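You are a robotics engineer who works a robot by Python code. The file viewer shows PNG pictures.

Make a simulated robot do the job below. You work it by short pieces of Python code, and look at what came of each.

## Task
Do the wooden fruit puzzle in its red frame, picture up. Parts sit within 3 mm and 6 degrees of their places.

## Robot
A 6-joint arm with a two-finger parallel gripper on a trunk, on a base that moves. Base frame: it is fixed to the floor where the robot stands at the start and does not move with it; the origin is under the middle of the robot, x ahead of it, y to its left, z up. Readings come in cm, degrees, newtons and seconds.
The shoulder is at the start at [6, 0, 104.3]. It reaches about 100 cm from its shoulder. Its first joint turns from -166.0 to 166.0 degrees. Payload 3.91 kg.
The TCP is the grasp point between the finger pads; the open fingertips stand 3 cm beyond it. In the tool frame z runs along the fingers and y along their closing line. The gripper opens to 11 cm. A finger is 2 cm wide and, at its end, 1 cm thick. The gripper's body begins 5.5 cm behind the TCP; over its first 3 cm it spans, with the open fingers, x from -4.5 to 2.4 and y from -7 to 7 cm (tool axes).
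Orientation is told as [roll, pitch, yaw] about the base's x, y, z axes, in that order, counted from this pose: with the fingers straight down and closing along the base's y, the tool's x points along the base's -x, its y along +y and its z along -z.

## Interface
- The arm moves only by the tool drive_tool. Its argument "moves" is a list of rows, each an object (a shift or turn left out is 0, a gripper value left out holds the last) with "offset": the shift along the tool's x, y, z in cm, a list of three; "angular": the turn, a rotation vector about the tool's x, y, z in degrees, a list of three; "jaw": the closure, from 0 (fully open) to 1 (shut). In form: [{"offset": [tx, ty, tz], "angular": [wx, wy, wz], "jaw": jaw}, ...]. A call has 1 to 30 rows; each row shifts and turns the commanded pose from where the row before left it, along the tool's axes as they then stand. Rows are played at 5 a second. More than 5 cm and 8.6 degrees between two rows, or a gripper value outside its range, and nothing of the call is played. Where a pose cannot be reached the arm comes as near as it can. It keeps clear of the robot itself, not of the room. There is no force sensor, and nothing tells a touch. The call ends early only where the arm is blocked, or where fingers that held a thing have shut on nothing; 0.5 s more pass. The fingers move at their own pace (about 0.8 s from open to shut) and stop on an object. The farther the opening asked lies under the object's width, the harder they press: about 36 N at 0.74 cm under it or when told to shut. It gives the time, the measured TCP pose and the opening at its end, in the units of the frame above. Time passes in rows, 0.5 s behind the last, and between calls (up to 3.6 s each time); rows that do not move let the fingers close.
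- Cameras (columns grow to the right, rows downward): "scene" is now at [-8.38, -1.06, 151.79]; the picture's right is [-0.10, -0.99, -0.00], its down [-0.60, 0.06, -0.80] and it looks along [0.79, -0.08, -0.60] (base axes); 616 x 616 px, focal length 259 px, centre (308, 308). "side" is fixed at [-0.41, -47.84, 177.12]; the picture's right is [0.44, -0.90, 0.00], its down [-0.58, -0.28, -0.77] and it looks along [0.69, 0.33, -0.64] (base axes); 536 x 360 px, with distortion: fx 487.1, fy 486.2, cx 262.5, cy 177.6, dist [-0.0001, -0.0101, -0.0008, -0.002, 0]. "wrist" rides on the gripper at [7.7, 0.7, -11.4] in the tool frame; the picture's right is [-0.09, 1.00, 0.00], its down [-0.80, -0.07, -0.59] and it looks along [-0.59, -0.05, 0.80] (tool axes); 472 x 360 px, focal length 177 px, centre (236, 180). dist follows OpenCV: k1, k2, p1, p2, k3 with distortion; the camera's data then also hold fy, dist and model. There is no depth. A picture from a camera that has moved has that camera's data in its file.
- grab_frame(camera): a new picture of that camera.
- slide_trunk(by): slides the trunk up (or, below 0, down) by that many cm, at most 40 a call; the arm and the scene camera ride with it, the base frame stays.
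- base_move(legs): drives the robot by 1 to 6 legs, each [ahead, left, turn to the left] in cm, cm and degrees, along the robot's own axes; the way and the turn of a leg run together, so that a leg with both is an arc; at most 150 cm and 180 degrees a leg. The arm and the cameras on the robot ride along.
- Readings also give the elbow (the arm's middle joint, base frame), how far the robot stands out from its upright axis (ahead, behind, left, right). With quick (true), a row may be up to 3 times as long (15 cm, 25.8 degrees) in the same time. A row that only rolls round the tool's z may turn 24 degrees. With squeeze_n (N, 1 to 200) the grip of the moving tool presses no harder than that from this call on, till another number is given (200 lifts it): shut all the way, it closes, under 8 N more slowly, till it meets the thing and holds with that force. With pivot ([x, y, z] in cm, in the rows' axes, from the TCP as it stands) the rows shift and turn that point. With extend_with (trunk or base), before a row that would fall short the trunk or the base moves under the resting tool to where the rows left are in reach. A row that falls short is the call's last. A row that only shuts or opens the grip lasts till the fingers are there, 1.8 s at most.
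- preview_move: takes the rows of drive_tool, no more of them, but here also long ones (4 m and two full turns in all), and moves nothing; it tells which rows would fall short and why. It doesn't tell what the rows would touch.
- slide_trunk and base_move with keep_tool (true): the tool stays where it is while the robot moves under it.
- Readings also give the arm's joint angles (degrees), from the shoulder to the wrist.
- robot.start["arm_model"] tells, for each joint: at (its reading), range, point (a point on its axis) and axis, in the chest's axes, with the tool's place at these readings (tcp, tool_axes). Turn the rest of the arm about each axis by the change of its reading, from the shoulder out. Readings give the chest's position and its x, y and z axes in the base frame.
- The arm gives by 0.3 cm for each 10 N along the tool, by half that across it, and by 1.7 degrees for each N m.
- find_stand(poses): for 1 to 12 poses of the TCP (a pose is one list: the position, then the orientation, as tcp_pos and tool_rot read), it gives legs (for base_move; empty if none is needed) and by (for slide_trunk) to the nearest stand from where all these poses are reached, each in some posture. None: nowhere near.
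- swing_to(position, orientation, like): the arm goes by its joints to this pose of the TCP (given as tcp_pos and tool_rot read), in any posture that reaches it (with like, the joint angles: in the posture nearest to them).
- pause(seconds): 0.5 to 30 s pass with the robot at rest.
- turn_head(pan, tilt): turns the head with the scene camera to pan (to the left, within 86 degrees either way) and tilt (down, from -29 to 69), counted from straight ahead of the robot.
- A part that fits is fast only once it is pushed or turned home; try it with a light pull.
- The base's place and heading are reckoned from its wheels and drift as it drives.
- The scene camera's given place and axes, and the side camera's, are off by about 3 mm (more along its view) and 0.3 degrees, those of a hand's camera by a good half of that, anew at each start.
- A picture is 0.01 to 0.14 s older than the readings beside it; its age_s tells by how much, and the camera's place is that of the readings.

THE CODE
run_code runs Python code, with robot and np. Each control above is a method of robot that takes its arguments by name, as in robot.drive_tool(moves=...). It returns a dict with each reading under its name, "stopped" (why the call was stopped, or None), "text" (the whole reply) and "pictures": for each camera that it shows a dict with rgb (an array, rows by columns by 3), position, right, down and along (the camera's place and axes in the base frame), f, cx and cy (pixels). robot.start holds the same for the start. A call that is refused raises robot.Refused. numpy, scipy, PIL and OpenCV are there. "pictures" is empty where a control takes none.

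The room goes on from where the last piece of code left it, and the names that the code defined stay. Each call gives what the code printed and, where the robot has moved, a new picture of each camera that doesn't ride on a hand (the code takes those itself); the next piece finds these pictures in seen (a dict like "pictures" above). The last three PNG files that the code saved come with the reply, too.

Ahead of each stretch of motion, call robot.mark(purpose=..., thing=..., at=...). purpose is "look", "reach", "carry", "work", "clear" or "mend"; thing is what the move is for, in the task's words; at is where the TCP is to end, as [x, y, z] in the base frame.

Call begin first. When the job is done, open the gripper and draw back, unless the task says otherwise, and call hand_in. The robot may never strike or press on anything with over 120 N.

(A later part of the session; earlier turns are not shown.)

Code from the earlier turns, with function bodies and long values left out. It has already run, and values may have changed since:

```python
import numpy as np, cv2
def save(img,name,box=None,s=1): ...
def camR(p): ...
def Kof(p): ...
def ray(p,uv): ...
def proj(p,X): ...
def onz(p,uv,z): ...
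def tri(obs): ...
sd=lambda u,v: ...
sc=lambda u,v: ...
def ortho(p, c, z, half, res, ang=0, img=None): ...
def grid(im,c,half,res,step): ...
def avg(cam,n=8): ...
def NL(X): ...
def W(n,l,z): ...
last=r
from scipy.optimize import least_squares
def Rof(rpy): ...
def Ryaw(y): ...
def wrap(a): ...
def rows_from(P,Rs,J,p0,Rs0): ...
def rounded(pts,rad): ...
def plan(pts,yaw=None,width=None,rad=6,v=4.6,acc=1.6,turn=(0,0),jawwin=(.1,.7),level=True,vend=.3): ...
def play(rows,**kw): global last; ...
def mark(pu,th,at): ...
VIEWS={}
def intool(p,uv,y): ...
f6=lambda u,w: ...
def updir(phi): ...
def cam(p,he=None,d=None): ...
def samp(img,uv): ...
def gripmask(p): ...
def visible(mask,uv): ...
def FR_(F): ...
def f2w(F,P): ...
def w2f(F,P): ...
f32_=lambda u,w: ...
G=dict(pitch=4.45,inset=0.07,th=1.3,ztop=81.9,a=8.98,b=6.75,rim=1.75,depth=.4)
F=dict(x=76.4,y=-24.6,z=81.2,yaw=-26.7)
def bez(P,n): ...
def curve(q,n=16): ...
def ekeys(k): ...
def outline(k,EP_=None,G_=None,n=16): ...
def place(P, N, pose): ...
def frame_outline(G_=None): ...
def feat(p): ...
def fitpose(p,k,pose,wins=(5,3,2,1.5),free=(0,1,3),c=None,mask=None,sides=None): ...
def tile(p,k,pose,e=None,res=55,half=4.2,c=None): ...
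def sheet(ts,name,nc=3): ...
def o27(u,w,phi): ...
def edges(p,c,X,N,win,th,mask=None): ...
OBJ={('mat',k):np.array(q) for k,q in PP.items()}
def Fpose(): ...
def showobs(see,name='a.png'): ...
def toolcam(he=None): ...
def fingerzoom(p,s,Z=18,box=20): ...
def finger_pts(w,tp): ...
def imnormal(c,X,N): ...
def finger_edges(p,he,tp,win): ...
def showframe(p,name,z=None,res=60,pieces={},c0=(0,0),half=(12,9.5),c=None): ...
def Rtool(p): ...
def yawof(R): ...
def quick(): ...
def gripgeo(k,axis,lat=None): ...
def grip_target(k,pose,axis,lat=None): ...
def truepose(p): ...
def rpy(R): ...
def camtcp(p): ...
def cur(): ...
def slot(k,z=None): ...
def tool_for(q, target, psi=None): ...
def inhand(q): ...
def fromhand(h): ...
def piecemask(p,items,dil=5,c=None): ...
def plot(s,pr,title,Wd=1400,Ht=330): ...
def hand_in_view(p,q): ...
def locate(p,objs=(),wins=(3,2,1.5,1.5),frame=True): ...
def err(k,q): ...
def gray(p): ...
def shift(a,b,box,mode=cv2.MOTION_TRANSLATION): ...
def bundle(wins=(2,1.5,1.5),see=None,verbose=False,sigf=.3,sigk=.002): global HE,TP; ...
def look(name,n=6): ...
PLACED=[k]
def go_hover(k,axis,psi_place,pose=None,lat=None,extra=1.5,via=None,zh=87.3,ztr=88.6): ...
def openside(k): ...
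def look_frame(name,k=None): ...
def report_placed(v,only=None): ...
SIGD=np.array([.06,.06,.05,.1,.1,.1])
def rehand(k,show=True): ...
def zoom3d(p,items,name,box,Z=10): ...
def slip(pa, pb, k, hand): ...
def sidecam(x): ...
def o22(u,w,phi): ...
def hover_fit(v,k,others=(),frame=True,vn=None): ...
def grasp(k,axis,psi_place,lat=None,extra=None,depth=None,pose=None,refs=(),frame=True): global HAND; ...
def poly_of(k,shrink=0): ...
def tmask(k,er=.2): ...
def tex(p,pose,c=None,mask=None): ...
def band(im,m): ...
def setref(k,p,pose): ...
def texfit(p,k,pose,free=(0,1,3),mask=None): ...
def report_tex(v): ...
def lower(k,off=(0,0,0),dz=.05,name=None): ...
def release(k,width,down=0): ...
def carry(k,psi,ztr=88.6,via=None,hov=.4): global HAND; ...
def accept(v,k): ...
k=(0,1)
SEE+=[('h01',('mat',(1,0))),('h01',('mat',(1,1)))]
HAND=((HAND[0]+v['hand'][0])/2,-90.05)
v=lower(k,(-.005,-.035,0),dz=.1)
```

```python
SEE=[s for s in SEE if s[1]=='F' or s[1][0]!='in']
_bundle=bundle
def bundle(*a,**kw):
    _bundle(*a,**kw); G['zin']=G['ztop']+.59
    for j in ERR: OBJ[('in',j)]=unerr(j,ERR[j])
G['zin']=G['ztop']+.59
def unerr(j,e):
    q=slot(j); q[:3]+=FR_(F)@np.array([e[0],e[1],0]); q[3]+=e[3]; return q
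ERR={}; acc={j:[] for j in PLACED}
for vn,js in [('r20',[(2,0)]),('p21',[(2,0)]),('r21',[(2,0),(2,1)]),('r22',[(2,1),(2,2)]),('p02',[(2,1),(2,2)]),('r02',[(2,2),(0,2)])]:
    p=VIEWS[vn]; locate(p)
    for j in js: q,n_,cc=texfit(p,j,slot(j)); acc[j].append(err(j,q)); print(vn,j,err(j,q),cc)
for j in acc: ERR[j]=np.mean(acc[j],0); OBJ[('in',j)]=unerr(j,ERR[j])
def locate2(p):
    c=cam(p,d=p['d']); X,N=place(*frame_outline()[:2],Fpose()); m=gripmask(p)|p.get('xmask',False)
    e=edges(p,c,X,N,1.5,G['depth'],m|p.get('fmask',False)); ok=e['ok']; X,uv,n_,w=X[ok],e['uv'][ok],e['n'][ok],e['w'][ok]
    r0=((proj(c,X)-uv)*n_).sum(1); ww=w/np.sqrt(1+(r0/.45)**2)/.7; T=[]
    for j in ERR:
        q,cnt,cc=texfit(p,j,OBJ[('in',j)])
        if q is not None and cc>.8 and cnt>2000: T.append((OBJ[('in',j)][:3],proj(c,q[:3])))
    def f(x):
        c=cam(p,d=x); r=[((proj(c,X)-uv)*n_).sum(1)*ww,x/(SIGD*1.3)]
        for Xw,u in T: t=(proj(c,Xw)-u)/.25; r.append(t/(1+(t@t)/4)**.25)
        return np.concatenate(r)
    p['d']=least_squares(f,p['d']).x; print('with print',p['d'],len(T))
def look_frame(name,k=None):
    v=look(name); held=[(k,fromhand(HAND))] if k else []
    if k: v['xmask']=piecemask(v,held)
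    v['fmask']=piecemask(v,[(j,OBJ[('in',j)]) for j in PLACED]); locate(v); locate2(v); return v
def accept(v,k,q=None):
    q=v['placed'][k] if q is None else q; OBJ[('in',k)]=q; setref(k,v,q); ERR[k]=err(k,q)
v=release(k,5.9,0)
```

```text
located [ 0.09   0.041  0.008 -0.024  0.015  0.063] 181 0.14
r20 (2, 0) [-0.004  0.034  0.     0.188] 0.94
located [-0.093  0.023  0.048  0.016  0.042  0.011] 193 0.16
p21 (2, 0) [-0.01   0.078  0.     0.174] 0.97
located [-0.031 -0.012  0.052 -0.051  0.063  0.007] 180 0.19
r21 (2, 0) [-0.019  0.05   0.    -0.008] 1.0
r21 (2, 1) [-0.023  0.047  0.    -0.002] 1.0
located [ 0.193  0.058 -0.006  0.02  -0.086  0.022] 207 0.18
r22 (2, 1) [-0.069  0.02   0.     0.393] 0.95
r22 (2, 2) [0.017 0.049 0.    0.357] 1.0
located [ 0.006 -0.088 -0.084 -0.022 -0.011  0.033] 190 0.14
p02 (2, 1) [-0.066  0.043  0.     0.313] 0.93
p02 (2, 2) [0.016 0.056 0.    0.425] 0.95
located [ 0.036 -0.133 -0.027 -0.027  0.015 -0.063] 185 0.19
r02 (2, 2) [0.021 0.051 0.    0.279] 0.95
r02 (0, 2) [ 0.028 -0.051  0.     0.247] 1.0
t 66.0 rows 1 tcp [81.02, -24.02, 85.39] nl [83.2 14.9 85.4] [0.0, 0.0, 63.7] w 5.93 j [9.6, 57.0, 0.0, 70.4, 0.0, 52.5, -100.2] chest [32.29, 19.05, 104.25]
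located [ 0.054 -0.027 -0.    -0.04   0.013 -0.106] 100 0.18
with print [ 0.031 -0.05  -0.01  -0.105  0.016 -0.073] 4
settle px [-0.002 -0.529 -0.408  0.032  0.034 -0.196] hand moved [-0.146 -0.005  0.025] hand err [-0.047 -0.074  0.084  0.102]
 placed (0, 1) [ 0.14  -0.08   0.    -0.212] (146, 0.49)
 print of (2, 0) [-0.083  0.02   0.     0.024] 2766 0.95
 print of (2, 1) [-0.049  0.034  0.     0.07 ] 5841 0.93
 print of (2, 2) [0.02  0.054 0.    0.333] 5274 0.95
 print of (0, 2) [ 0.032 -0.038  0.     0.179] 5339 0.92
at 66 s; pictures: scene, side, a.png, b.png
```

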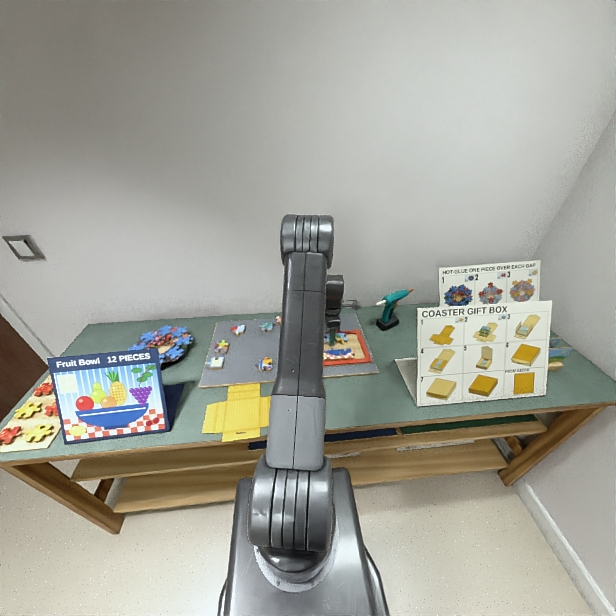

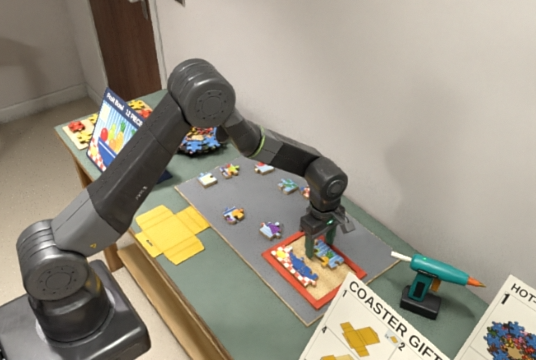

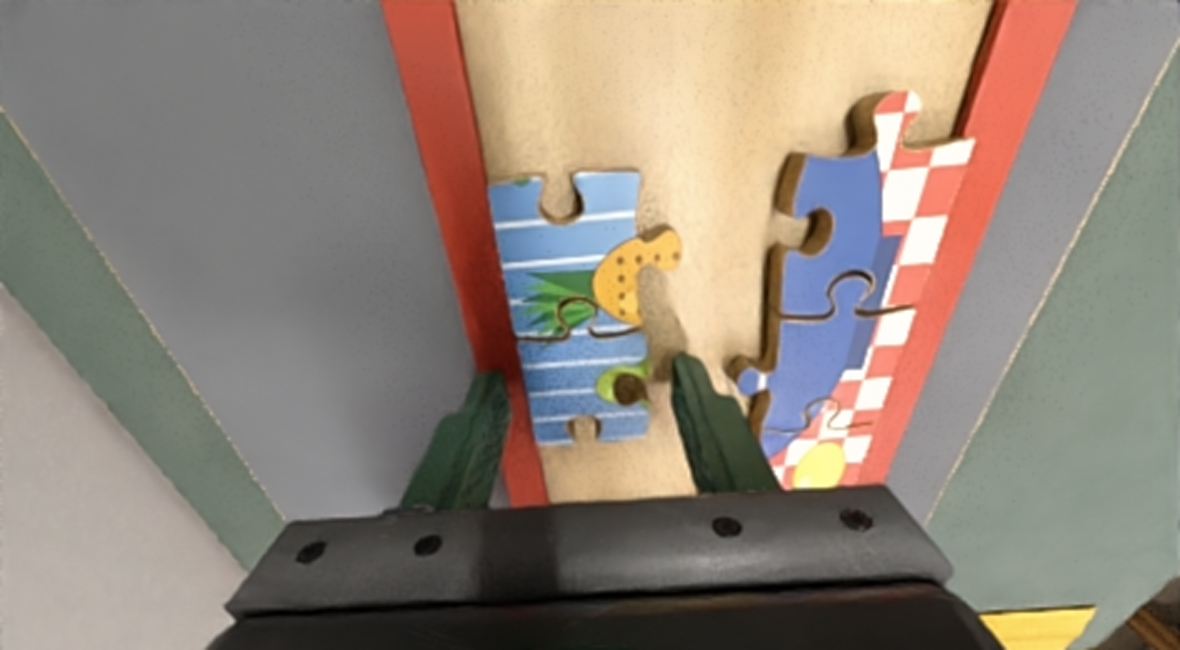

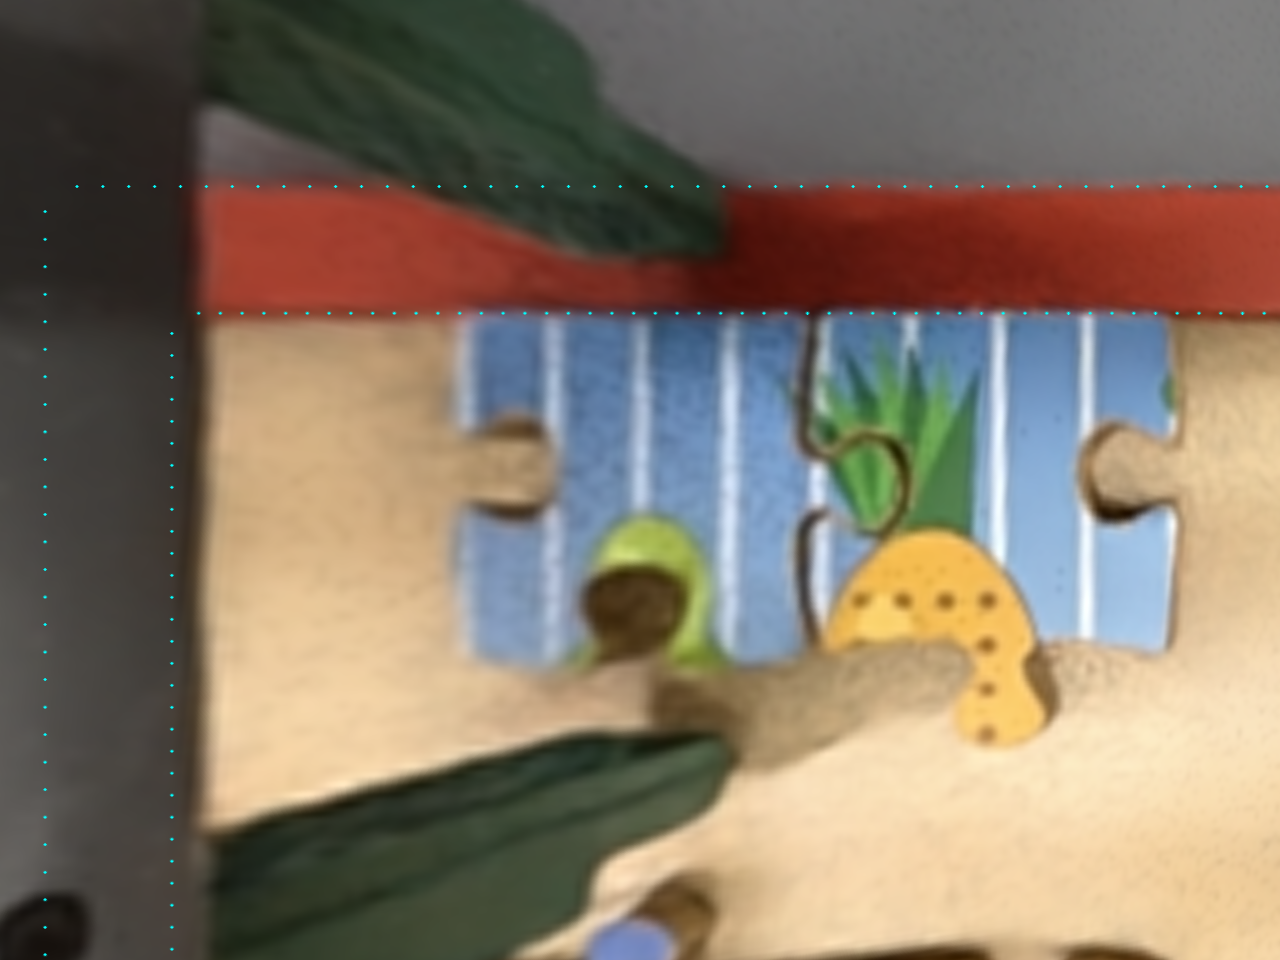

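```python
def accept(v,k):
    s=VIEWS['p%d%d'%k]; t_,R=truepose(s); q=np.r_[t_+R@HAND[0],yawof(R)+HAND[1]]; setref(k,s,q)
    q0=fromhand(HAND); q0[2]=G['zin']; q,n_,cc=texfit(v,k,q0); print('laid',k,err(k,q),cc)
    OBJ[('in',k)]=q; ERR[k]=err(k,q); setref(k,v,q)
accept(v,k)
k=(0,0)
v=go_hover(k,'TB',-90)
hover_fit(v,k,[(1,1)],frame=False)
```

```text
laid (0, 1) [-0.038 -0.071  0.     0.021] 0.96
t 69.3 rows 14 tcp [92.99, 16.54, 87.19] nl [75.6 56.6 87.2] [-0.2, 0.3, 61.7] w 5.93 j [-33.8, 51.8, 0.0, 78.3, -0.4, 49.9, -54.4] chest [32.26, 19.12, 104.26]
(0, 0) [ 0.035  0.014  0.    -0.145] (148, 0.37)
(1, 1) [ 0.125 -0.042  0.     0.372] (153, 0.5)
HE [ 0.167  0.097 -0.11   0.148 -0.098 -0.01  -0.026 -0.   ] TP [0.073 0.968]
G ['pitch', 'inset', 'th', 'ztop', 'a', 'b', 'rim', 'eb', 'zin'] [ 4.406  0.061  1.143 82.239  8.827  6.659  1.674  0.482 82.81 ] +- [0.008 0.003 0.012 0.041 0.013 0.009 0.004 0.051 1.   ]
F [ 76.331 -24.178  82.012 -26.375] [0.02  0.022 0.039 0.064] {0: array([ 0.026, -0.082, -0.262])}
worst []
d [-0.009  0.028 -0.118  0.028  0.011  0.   ]
at 69 s; pictures: scene, side, a.png, b.png
```

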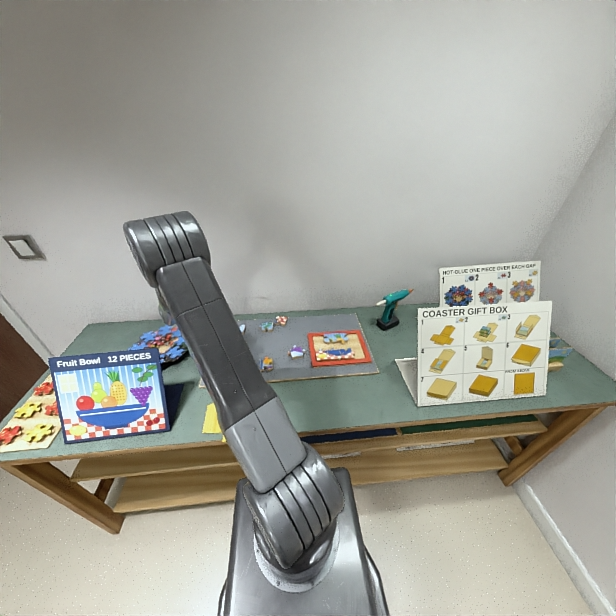

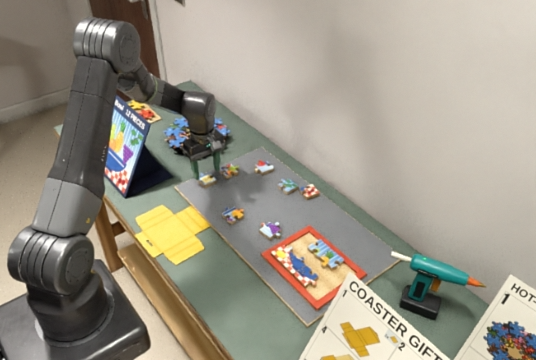

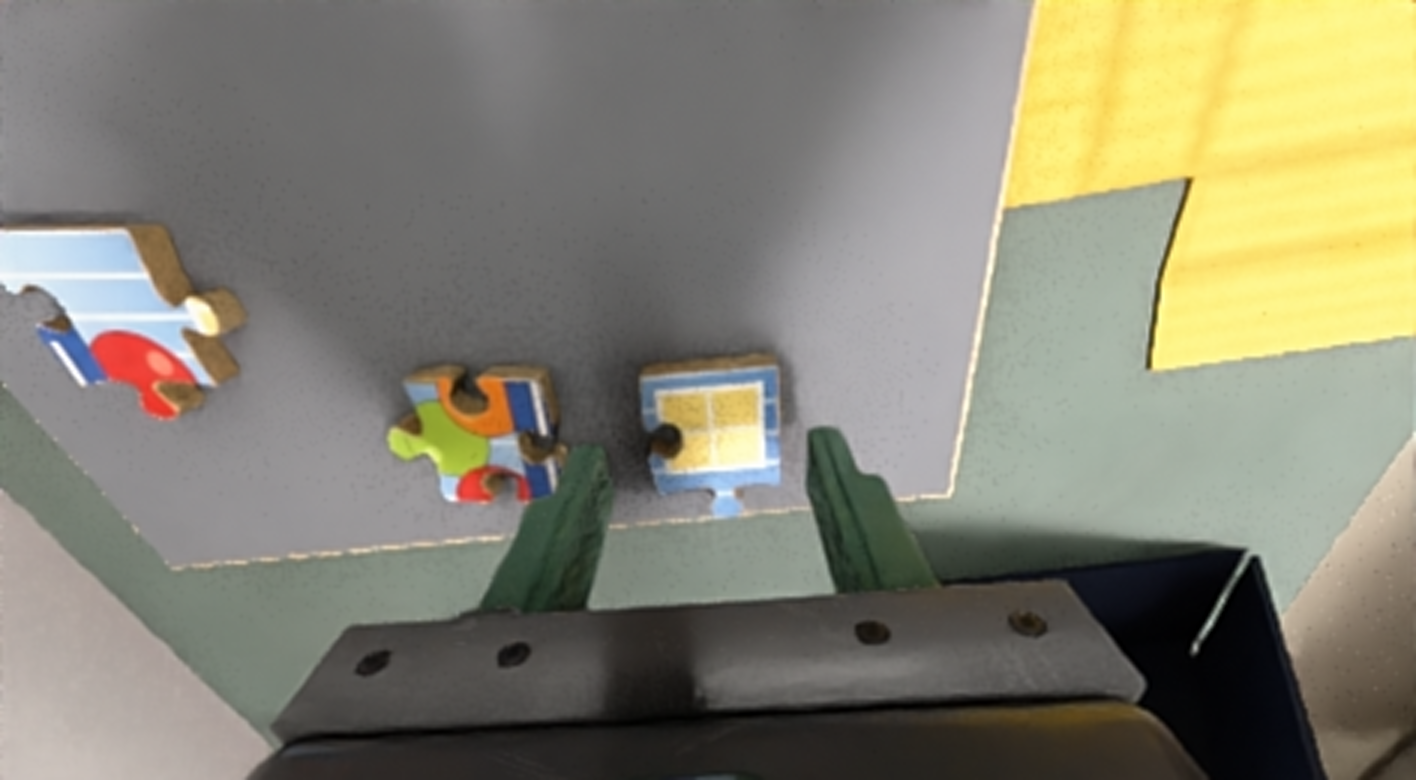

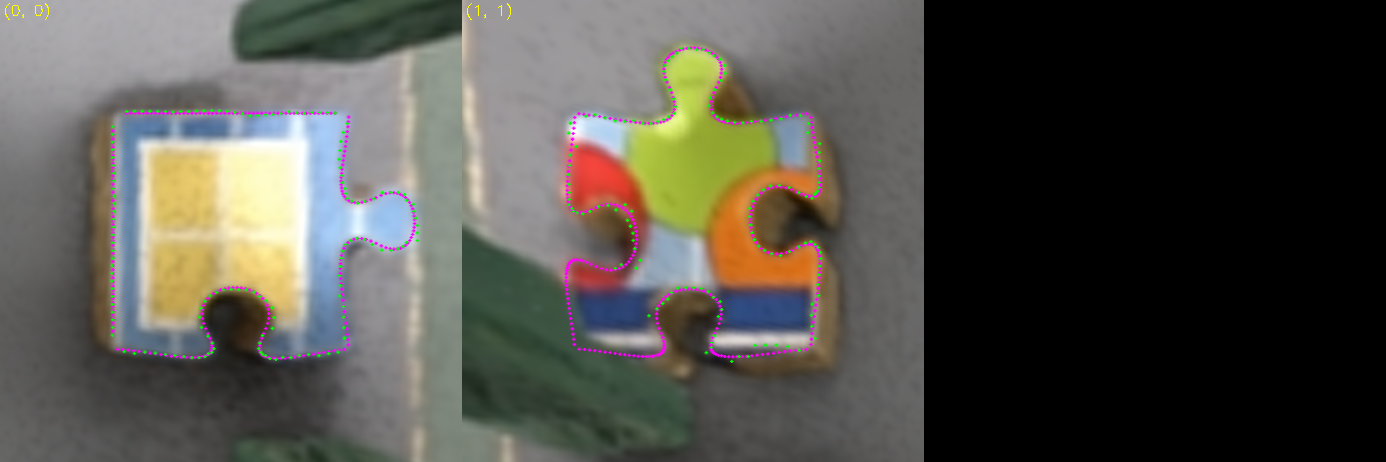

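```python
SEE+=[('h00',('mat',(1,0)))]; SIGD=np.array([.07,.07,.07,.1,.1,.1]); bundle((3,2,1.5,1.5)); print(v['d'])
v=grasp(k,'TB',-90,refs=[(1,0),(1,1)],depth=.55,frame=False)
if abs(last['gripper_width']-gripgeo(k,'TB')[1])<.15: v=carry(k,-90)
```

```text
HE [ 0.165  0.104 -0.111  0.168 -0.092  0.001 -0.017 -0.   ] TP [0.072 0.969]
G ['pitch', 'inset', 'th', 'ztop', 'a', 'b', 'rim', 'eb', 'zin'] [ 4.405  0.062  1.143 82.233  8.832  6.662  1.674  0.505 82.829] +- [0.008 0.002 0.012 0.046 0.015 0.01  0.004 0.05  1.   ]
F [ 76.327 -24.178  82.013 -26.382] [0.023 0.025 0.044 0.067] {0: array([ 0.026, -0.087, -0.261])}
worst []
[-0.009  0.016 -0.148 -0.004 -0.034 -0.019]
correction [-0.198 -0.001 -2.336] 0.07549765599600278 width 4.452456336220715 geo [ 0.081 -0.086]
t 72.7 rows 5 tcp [92.85, 16.4, 84.94] nl [75.6 56.4 84.9] [0.1, 0.3, 61.7] w 4.43 j [-33.7, 54.1, 0.0, 78.6, -0.1, 47.5, -54.7] chest [32.26, 19.12, 104.25]
located [ 0.003  0.047 -0.15  -0.033  0.07   0.12 ] 263 0.24
aim miss [ 0.012 -0.032  0.058]
in hand (array([0.134, 0.088, 2.509]), np.float64(90.28657967894236)) (102, 0.25) moved [-0.032 -0.081  0.     0.347]
t 79.0 rows 26 tcp [82.96, -20.23, 86.83] nl [83.2 19.2 86.8] [-0.2, -0.3, -116.7] w 4.43 j [5.5, 54.7, 0.0, 72.5, -0.2, 52.9, 84.6] chest [32.23, 18.97, 104.18]
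located [-0.055 -0.001  0.026  0.008  0.039  0.029] 112 0.27
with print [-0.066 -0.003  0.028 -0.01   0.014  0.009] 3
hand (array([0.134, 0.088, 2.509]), np.float64(90.28657967894236)) now (array([0.138, 0.086, 2.509]), np.float64(90.00216036122649)) (100, 0.39) slip [-0.175  0.021 -0.006  0.216  0.086  0.154] 
err [-0.058 -0.052  1.572 -0.315] tilt [  -0.178   -0.273 -116.699]
 print of (2, 0) [-0.07   0.037  0.     0.168] 6268 0.95
 print of (2, 1) [-0.035  0.059  0.     0.014] 3190 0.91
 print of (0, 1) [-0.06  -0.041  0.     0.268] 2084 0.89
at 79 s; pictures: scene, side, a.png, b.png
```

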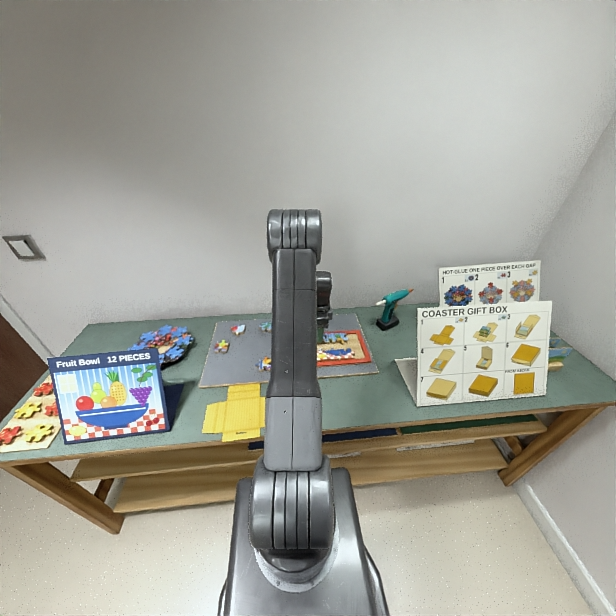

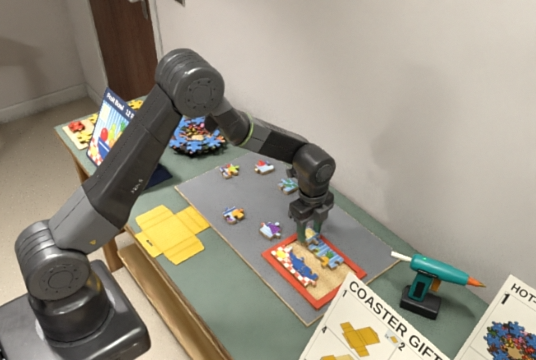

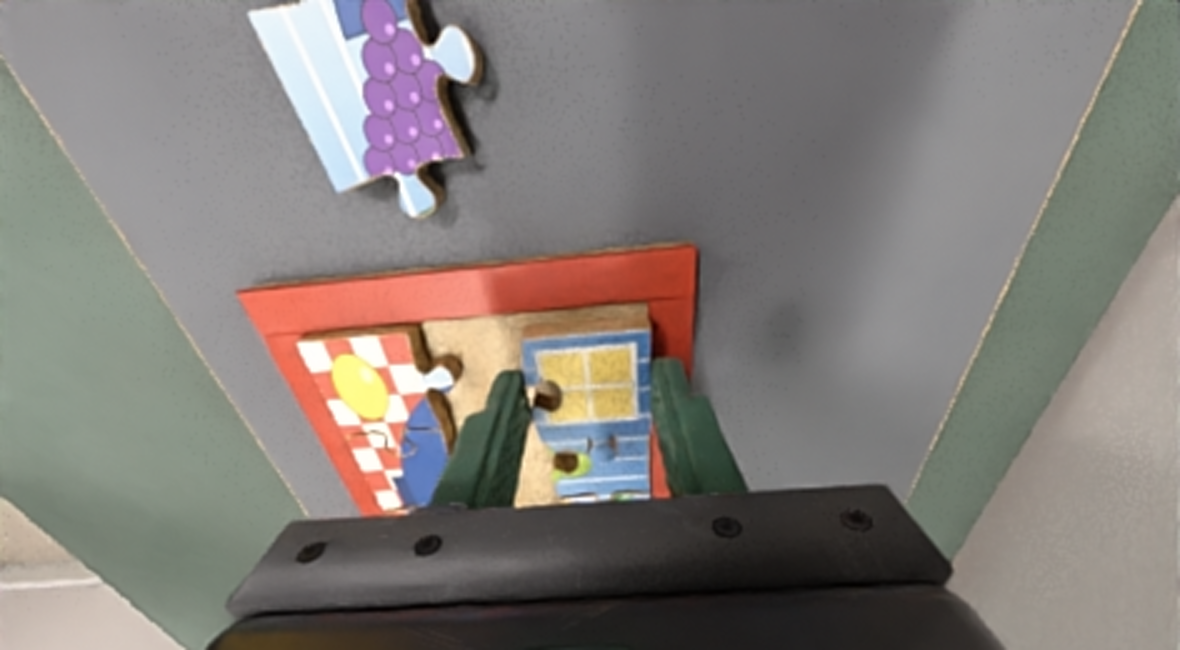

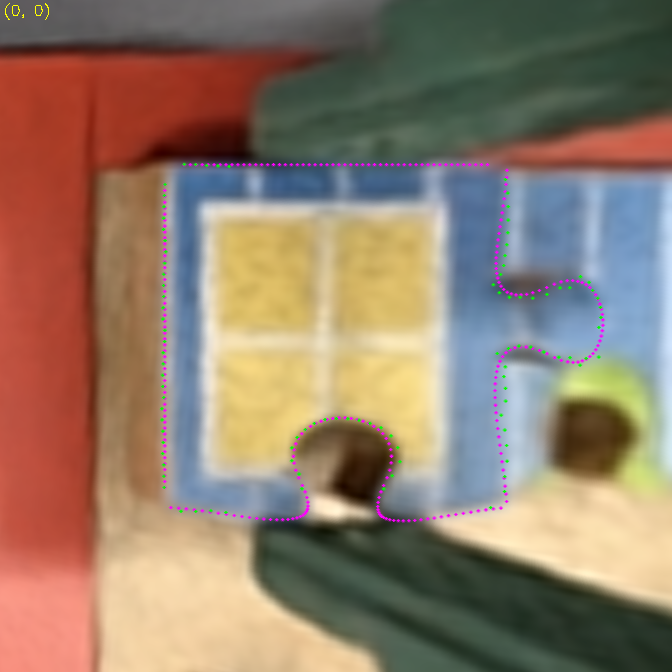

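```python
HAND=((HAND[0]+v['hand'][0])/2,90.05)
v=lower(k,(-.025,-.02,0),dz=.08)
```

```text
move [ 0.014 -0.043 -1.492] 0.2675575798564864 tips above rim 0.399707893492689 above tops -0.4100984788909443
t 81.0 rows 9 tcp [83.0, -20.28, 85.38] nl [83.3 19.2 85.4] [-0.2, -0.2, -116.7] w 4.43 j [5.6, 56.1, 0.0, 72.6, -0.2, 51.4, 84.6] chest [32.24, 18.97, 104.18]
located [-0.053 -0.039  0.022 -0.013  0.022 -0.013] 92 0.17
with print [-0.057 -0.044  0.02  -0.008  0.021 -0.027] 2
aim miss [ 0.049 -0.05  -0.035] slip px [ 0.038  0.018 -0.048  0.051  0.011 -0.011] err [ 0.018 -0.071  0.046 -0.305]
 print of (2, 0) [-0.047  0.039  0.     0.141] 6268 0.94
 print of (2, 1) [-0.026  0.068  0.     0.389] 2255 0.91
 print of (0, 1) [-0.011 -0.092  0.    -0.282] 1837 0.93
at 81 s; pictures: scene, side, a.png, b.png
```

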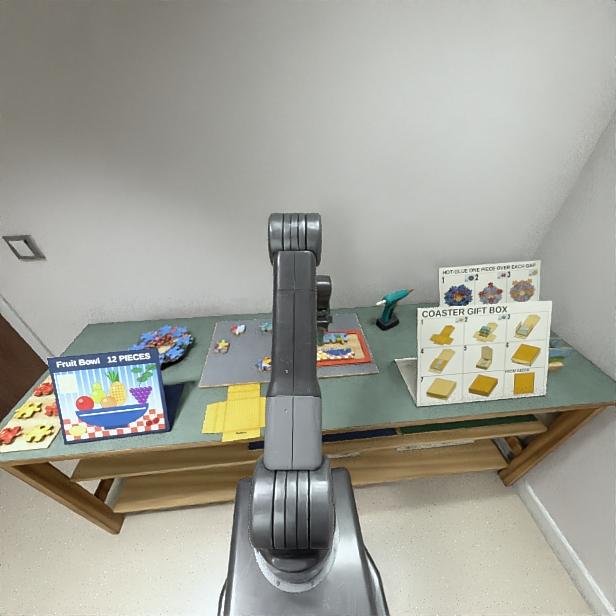

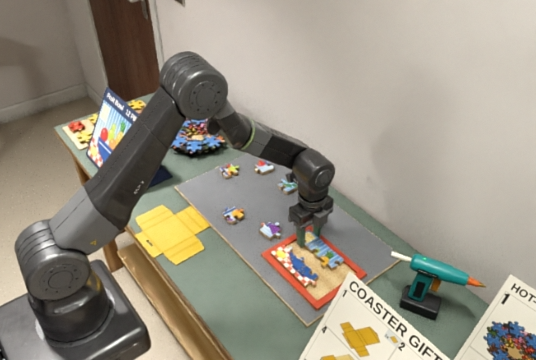

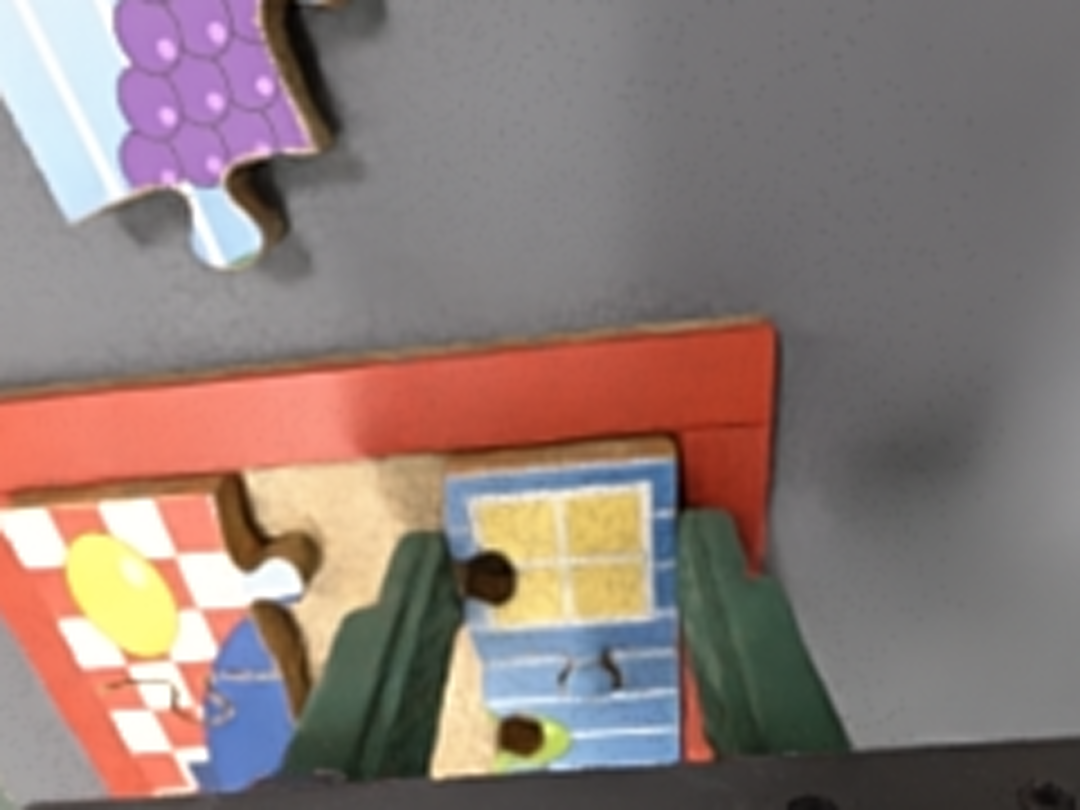

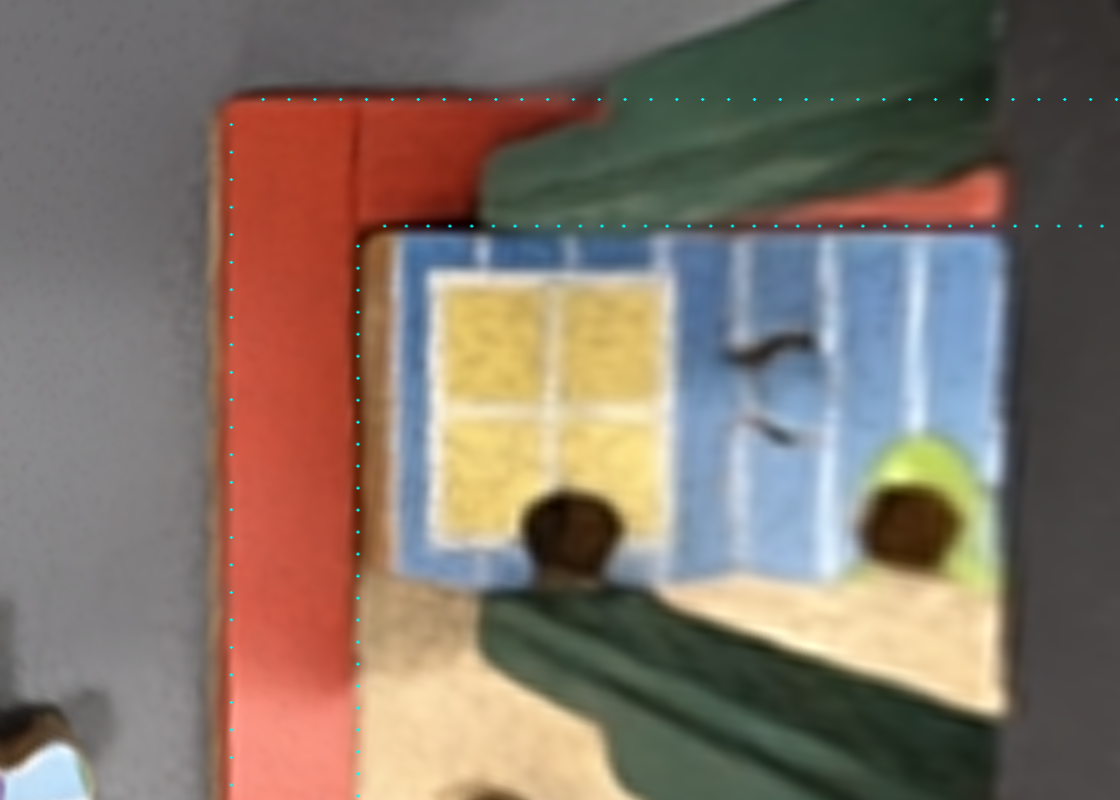

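```python
v=release(k,5.9,0); accept(v,k)
```

```text
t 81.6 rows 1 tcp [83.07, -20.32, 85.41] nl [83.3 19.2 85.4] [-0.2, 0.0, -116.2] w 5.92 j [5.5, 56.1, 0.0, 72.6, -0.2, 51.5, 84.1] chest [32.23, 18.97, 104.18]
located [ 0.106  0.021 -0.028 -0.009 -0.015 -0.026] 91 0.17
with print [ 0.111  0.015 -0.039  0.025  0.033  0.015] 2
settle px [ 0.107 -0.32  -0.188 -0.135 -0.012 -0.324] hand moved [-0.069  0.008  0.008] hand err [-0.054 -0.07   0.054  0.214]
 placed (0, 0) [ 0.091 -0.064  0.     0.288] (142, 0.39)
 print of (2, 0) [-0.04   0.049  0.     0.186] 6178 0.94
 print of (2, 1) [-0.052  0.087  0.     1.237] 1309 0.93
 print of (0, 1) [-0.011 -0.067  0.     0.176] 2627 0.94
laid (0, 0) [-0.047 -0.058  0.     0.363] 0.97
at 82 s; pictures: scene, side, a.png, b.png
```

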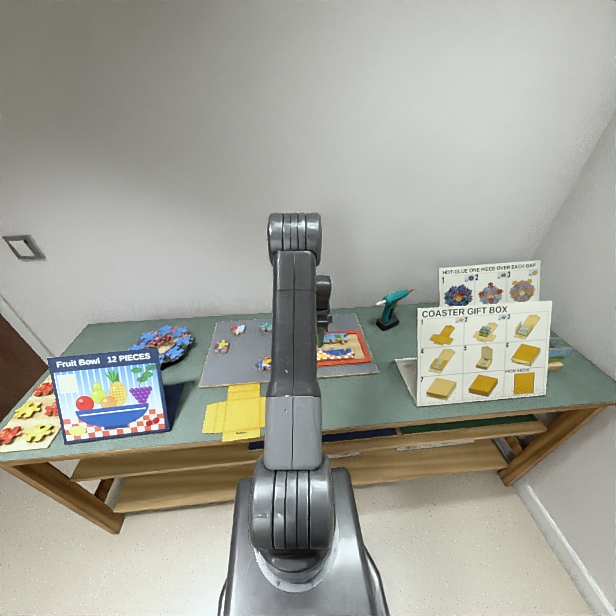

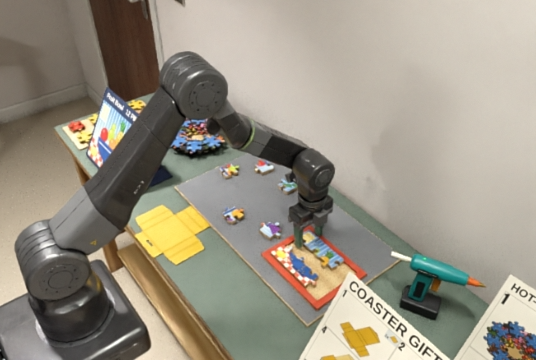

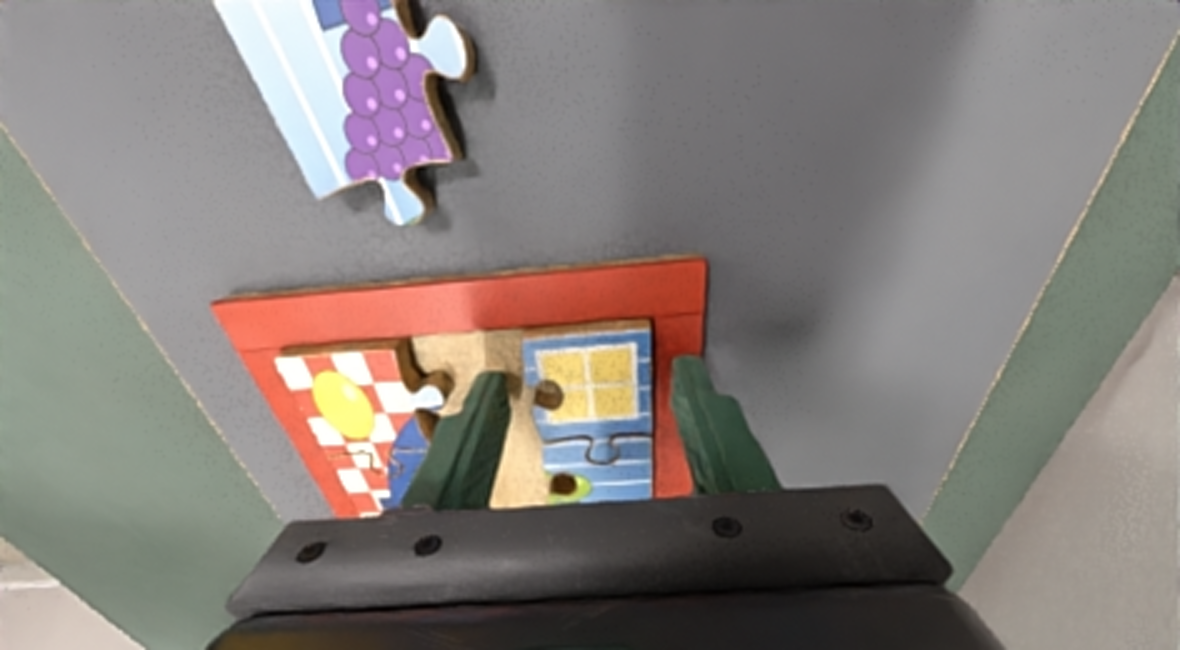

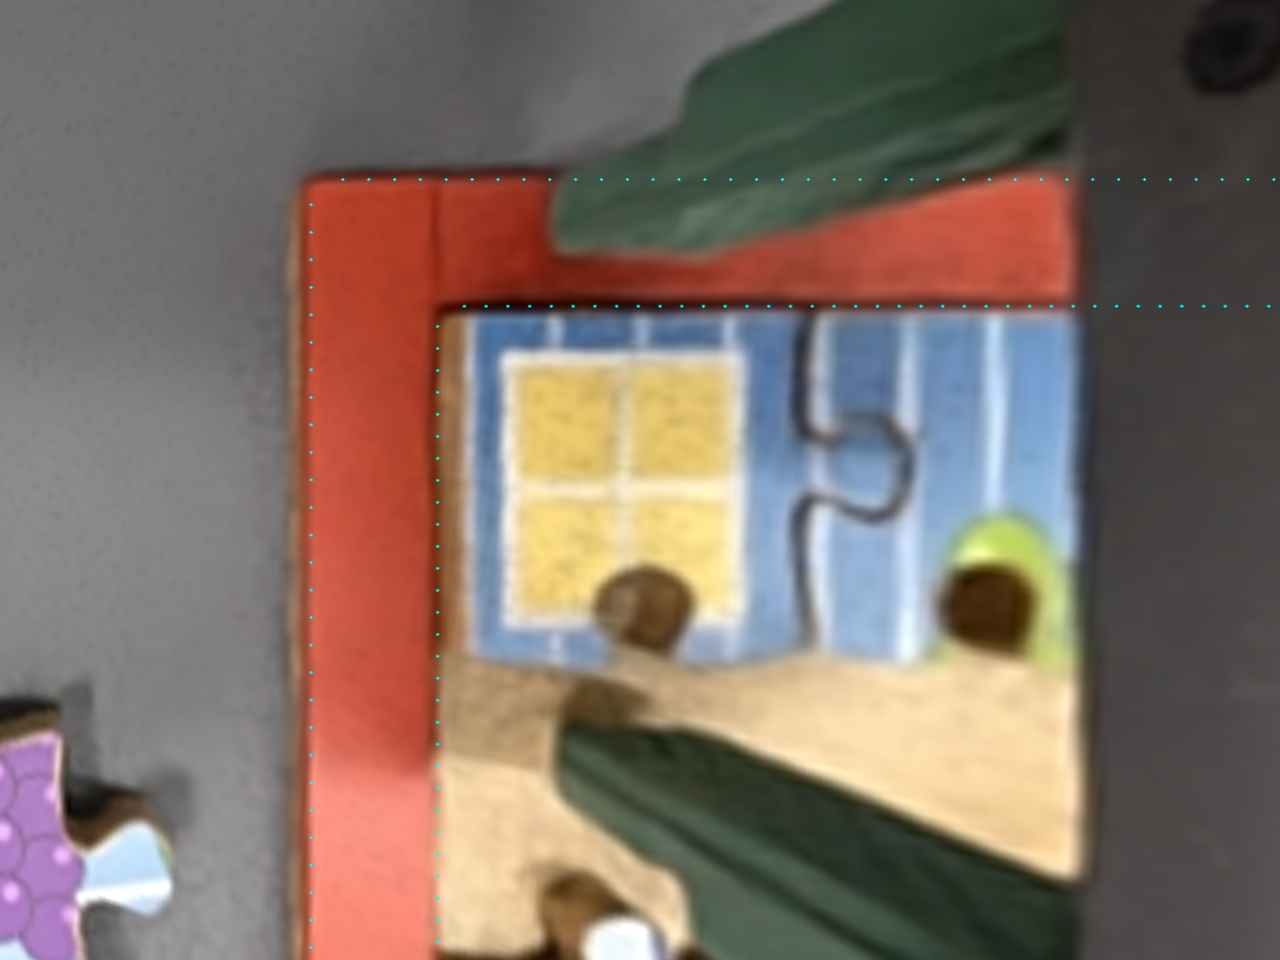

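```python
k=(0,3)
v=go_hover(k,'TB',-90)
OBJ[('mat',(2,3))][2]=G['ztop']
hover_fit(v,k,[(2,3)],frame=False)
```

```text
t 83.9 rows 9 tcp [100.82, -6.56, 87.45] nl [93.  39.4 87.4] [0.1, 0.0, -116.8] w 5.92 j [-12.4, 63.7, 0.0, 51.4, 0.0, 64.7, 102.4] chest [32.23, 18.88, 104.23]
(0, 3) [-0.067 -0.034  0.     0.881] (146, 0.4)
(2, 3) [-0.243 -0.007  0.    -0.885] (56, 0.41)
HE [ 0.165  0.104 -0.114  0.167 -0.087  0.001 -0.033 -0.   ] TP [0.073 0.969]
G ['pitch', 'inset', 'th', 'ztop', 'a', 'b', 'rim', 'eb', 'zin'] [ 4.404  0.063  1.143 82.252  8.828  6.66   1.673  0.511 82.823] +- [0.008 0.002 0.012 0.042 0.014 0.01  0.004 0.049 1.   ]
F [ 76.326 -24.176  82.027 -26.381] [0.023 0.024 0.042 0.066] {0: array([ 0.026, -0.086, -0.255])}
worst []
d [ 0.043  0.006 -0.062  0.014 -0.019 -0.038]
at 84 s; pictures: scene, side, a.png, b.png
```

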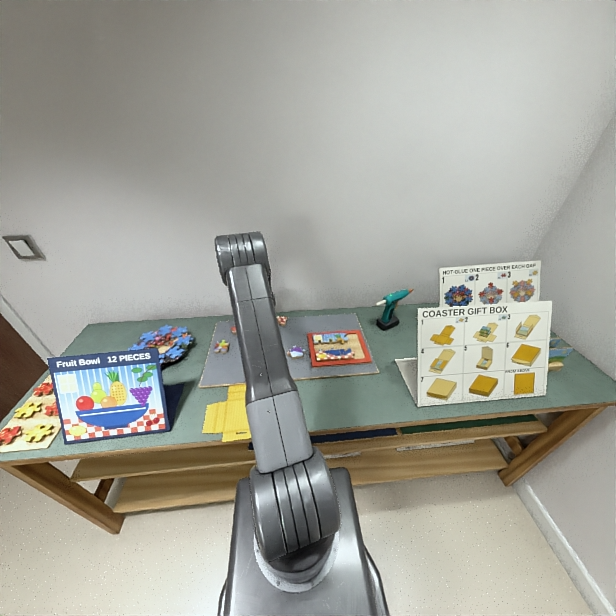

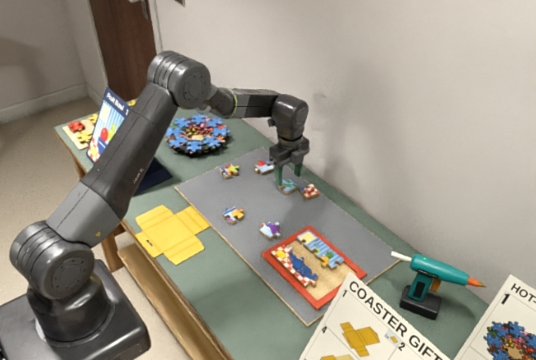

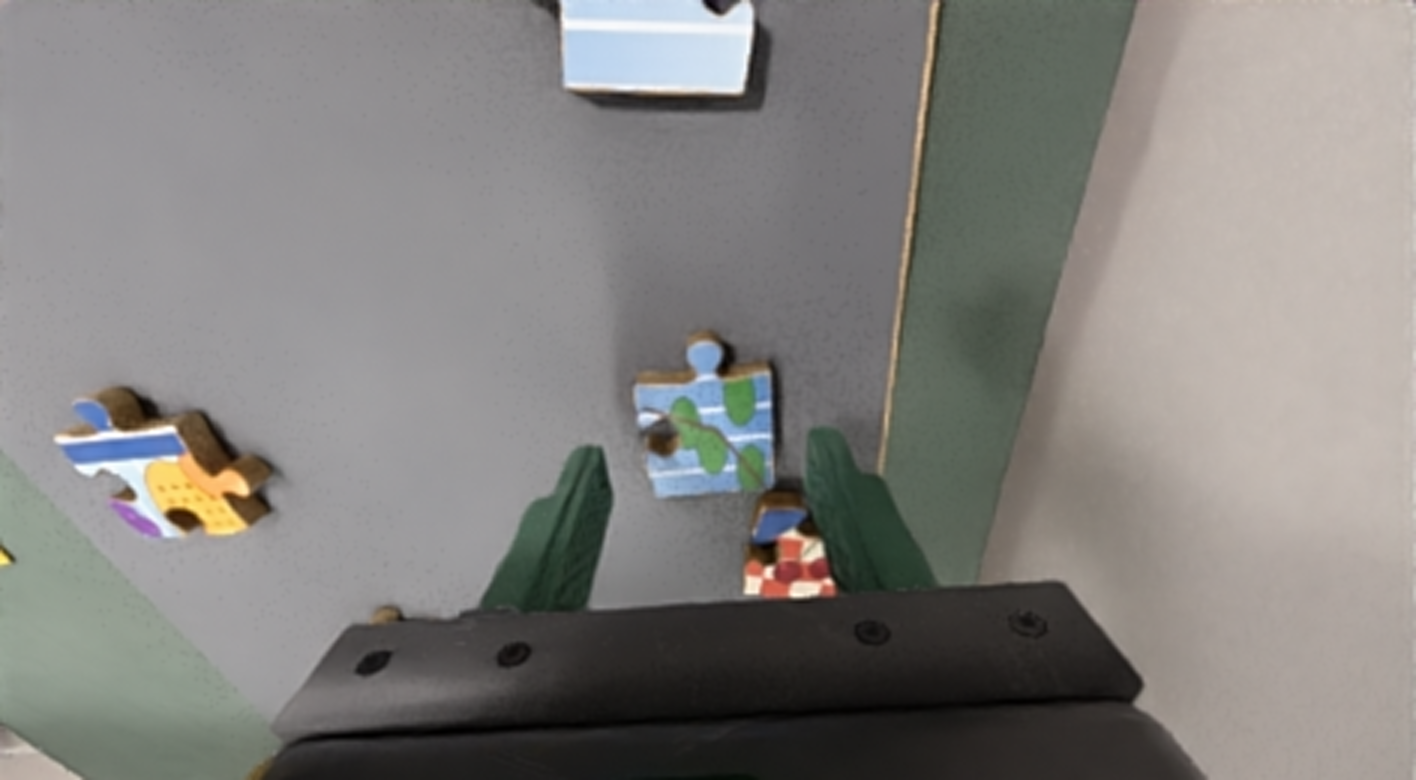

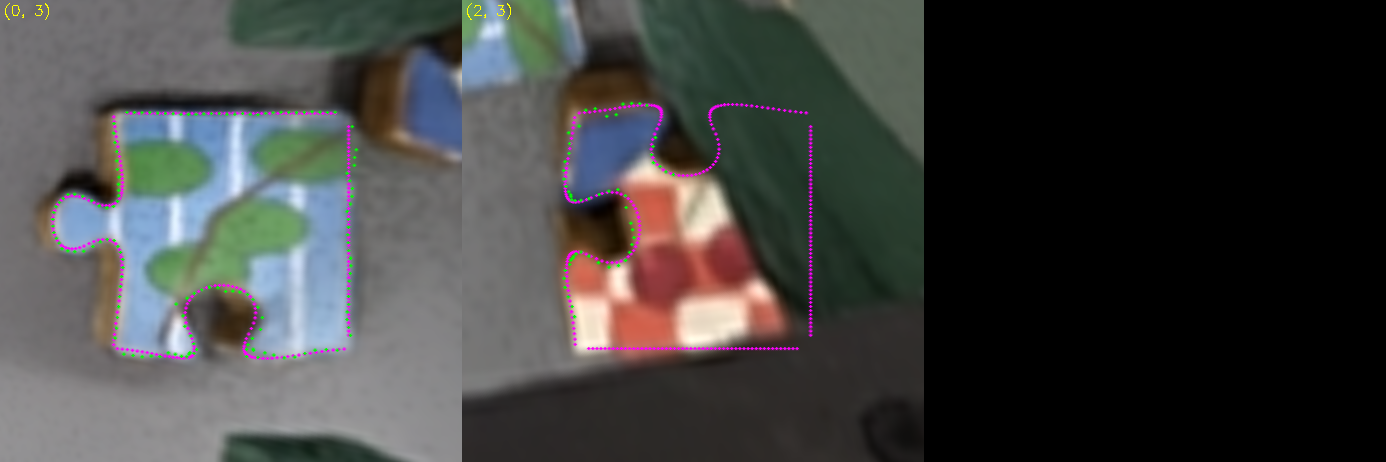

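```python
SEE+=[('h03',('mat',(1,0))),('h03',('mat',(1,2)))]; bundle((3,2,1.5,1.5)); print(v['d'])
v=grasp(k,'TB',-90,refs=[(1,0),(1,2),(2,3)],depth=.55,frame=False)
if abs(last['gripper_width']-gripgeo(k,'TB')[1])<.15: v=carry(k,-90)
```

```text
HE [ 0.172  0.102 -0.122  0.157 -0.091 -0.002  0.072 -0.   ] TP [0.073 0.969]
G ['pitch', 'inset', 'th', 'ztop', 'a', 'b', 'rim', 'eb', 'zin'] [ 4.405  0.064  1.142 82.253  8.828  6.66   1.673  0.516 82.842] +- [0.007 0.002 0.012 0.042 0.014 0.01  0.004 0.048 1.   ]
F [ 76.325 -24.176  82.027 -26.38 ] [0.023 0.024 0.042 0.066] {0: array([ 0.027, -0.086, -0.247])}
worst []
[ 0.039  0.003 -0.087 -0.044 -0.088  0.043]
correction [ 0.015  0.06  -2.653] 0.7621911391971139 width 4.458321820556684 geo [-0.186 -0.09 ]
t 86.7 rows 5 tcp [100.74, -6.49, 84.7] nl [92.9 39.5 84.7] [-0.1, -0.1, -115.9] w 4.4 j [-12.5, 65.9, 0.0, 51.6, -0.2, 62.5, 101.6] chest [32.24, 18.88, 104.22]
located [ 0.042 -0.067 -0.127  0.007 -0.112  0.007] 190 0.19
aim miss [-0.057 -0.028 -0.102]
in hand (array([-0.091,  0.111,  2.349]), np.float64(90.26350486210927)) (98, 0.37) moved [0.003 0.042 0.    0.516]
t 89.7 rows 13 tcp [77.21, -31.95, 86.8] nl [83.3  6.1 86.8] [-0.1, 0.1, -116.7] w 4.42 j [17.8, 58.9, 0.0, 63.2, 0.0, 57.8, 72.1] chest [32.28, 18.83, 104.26]
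located [ 0.006  0.034  0.03  -0.041  0.036 -0.026] 112 0.11
with print [ 0.002  0.04   0.037 -0.088 -0.026  0.056] 4
hand (array([-0.091,  0.111,  2.349]), np.float64(90.26350486210924)) now (array([-0.132,  0.082,  2.349]), np.float64(89.28394016009096)) (96, 0.35) slip [ 0.002 -0.045 -0.014 -0.098 -0.013  0.04 ] 
err [ 0.149 -0.001  1.543 -1.112] tilt [  -0.012    0.033 -116.776]
 print of (2, 1) [-0.066  0.033  0.     0.09 ] 5852 0.93
 print of (2, 2) [0.005 0.062 0.    0.478] 5274 0.94
 print of (0, 2) [ 0.028 -0.029  0.     0.269] 4990 0.89
 print of (0, 1) [-0.008 -0.051  0.    -0.123] 4539 0.9
at 90 s; pictures: scene, side, a.png, b.png
```

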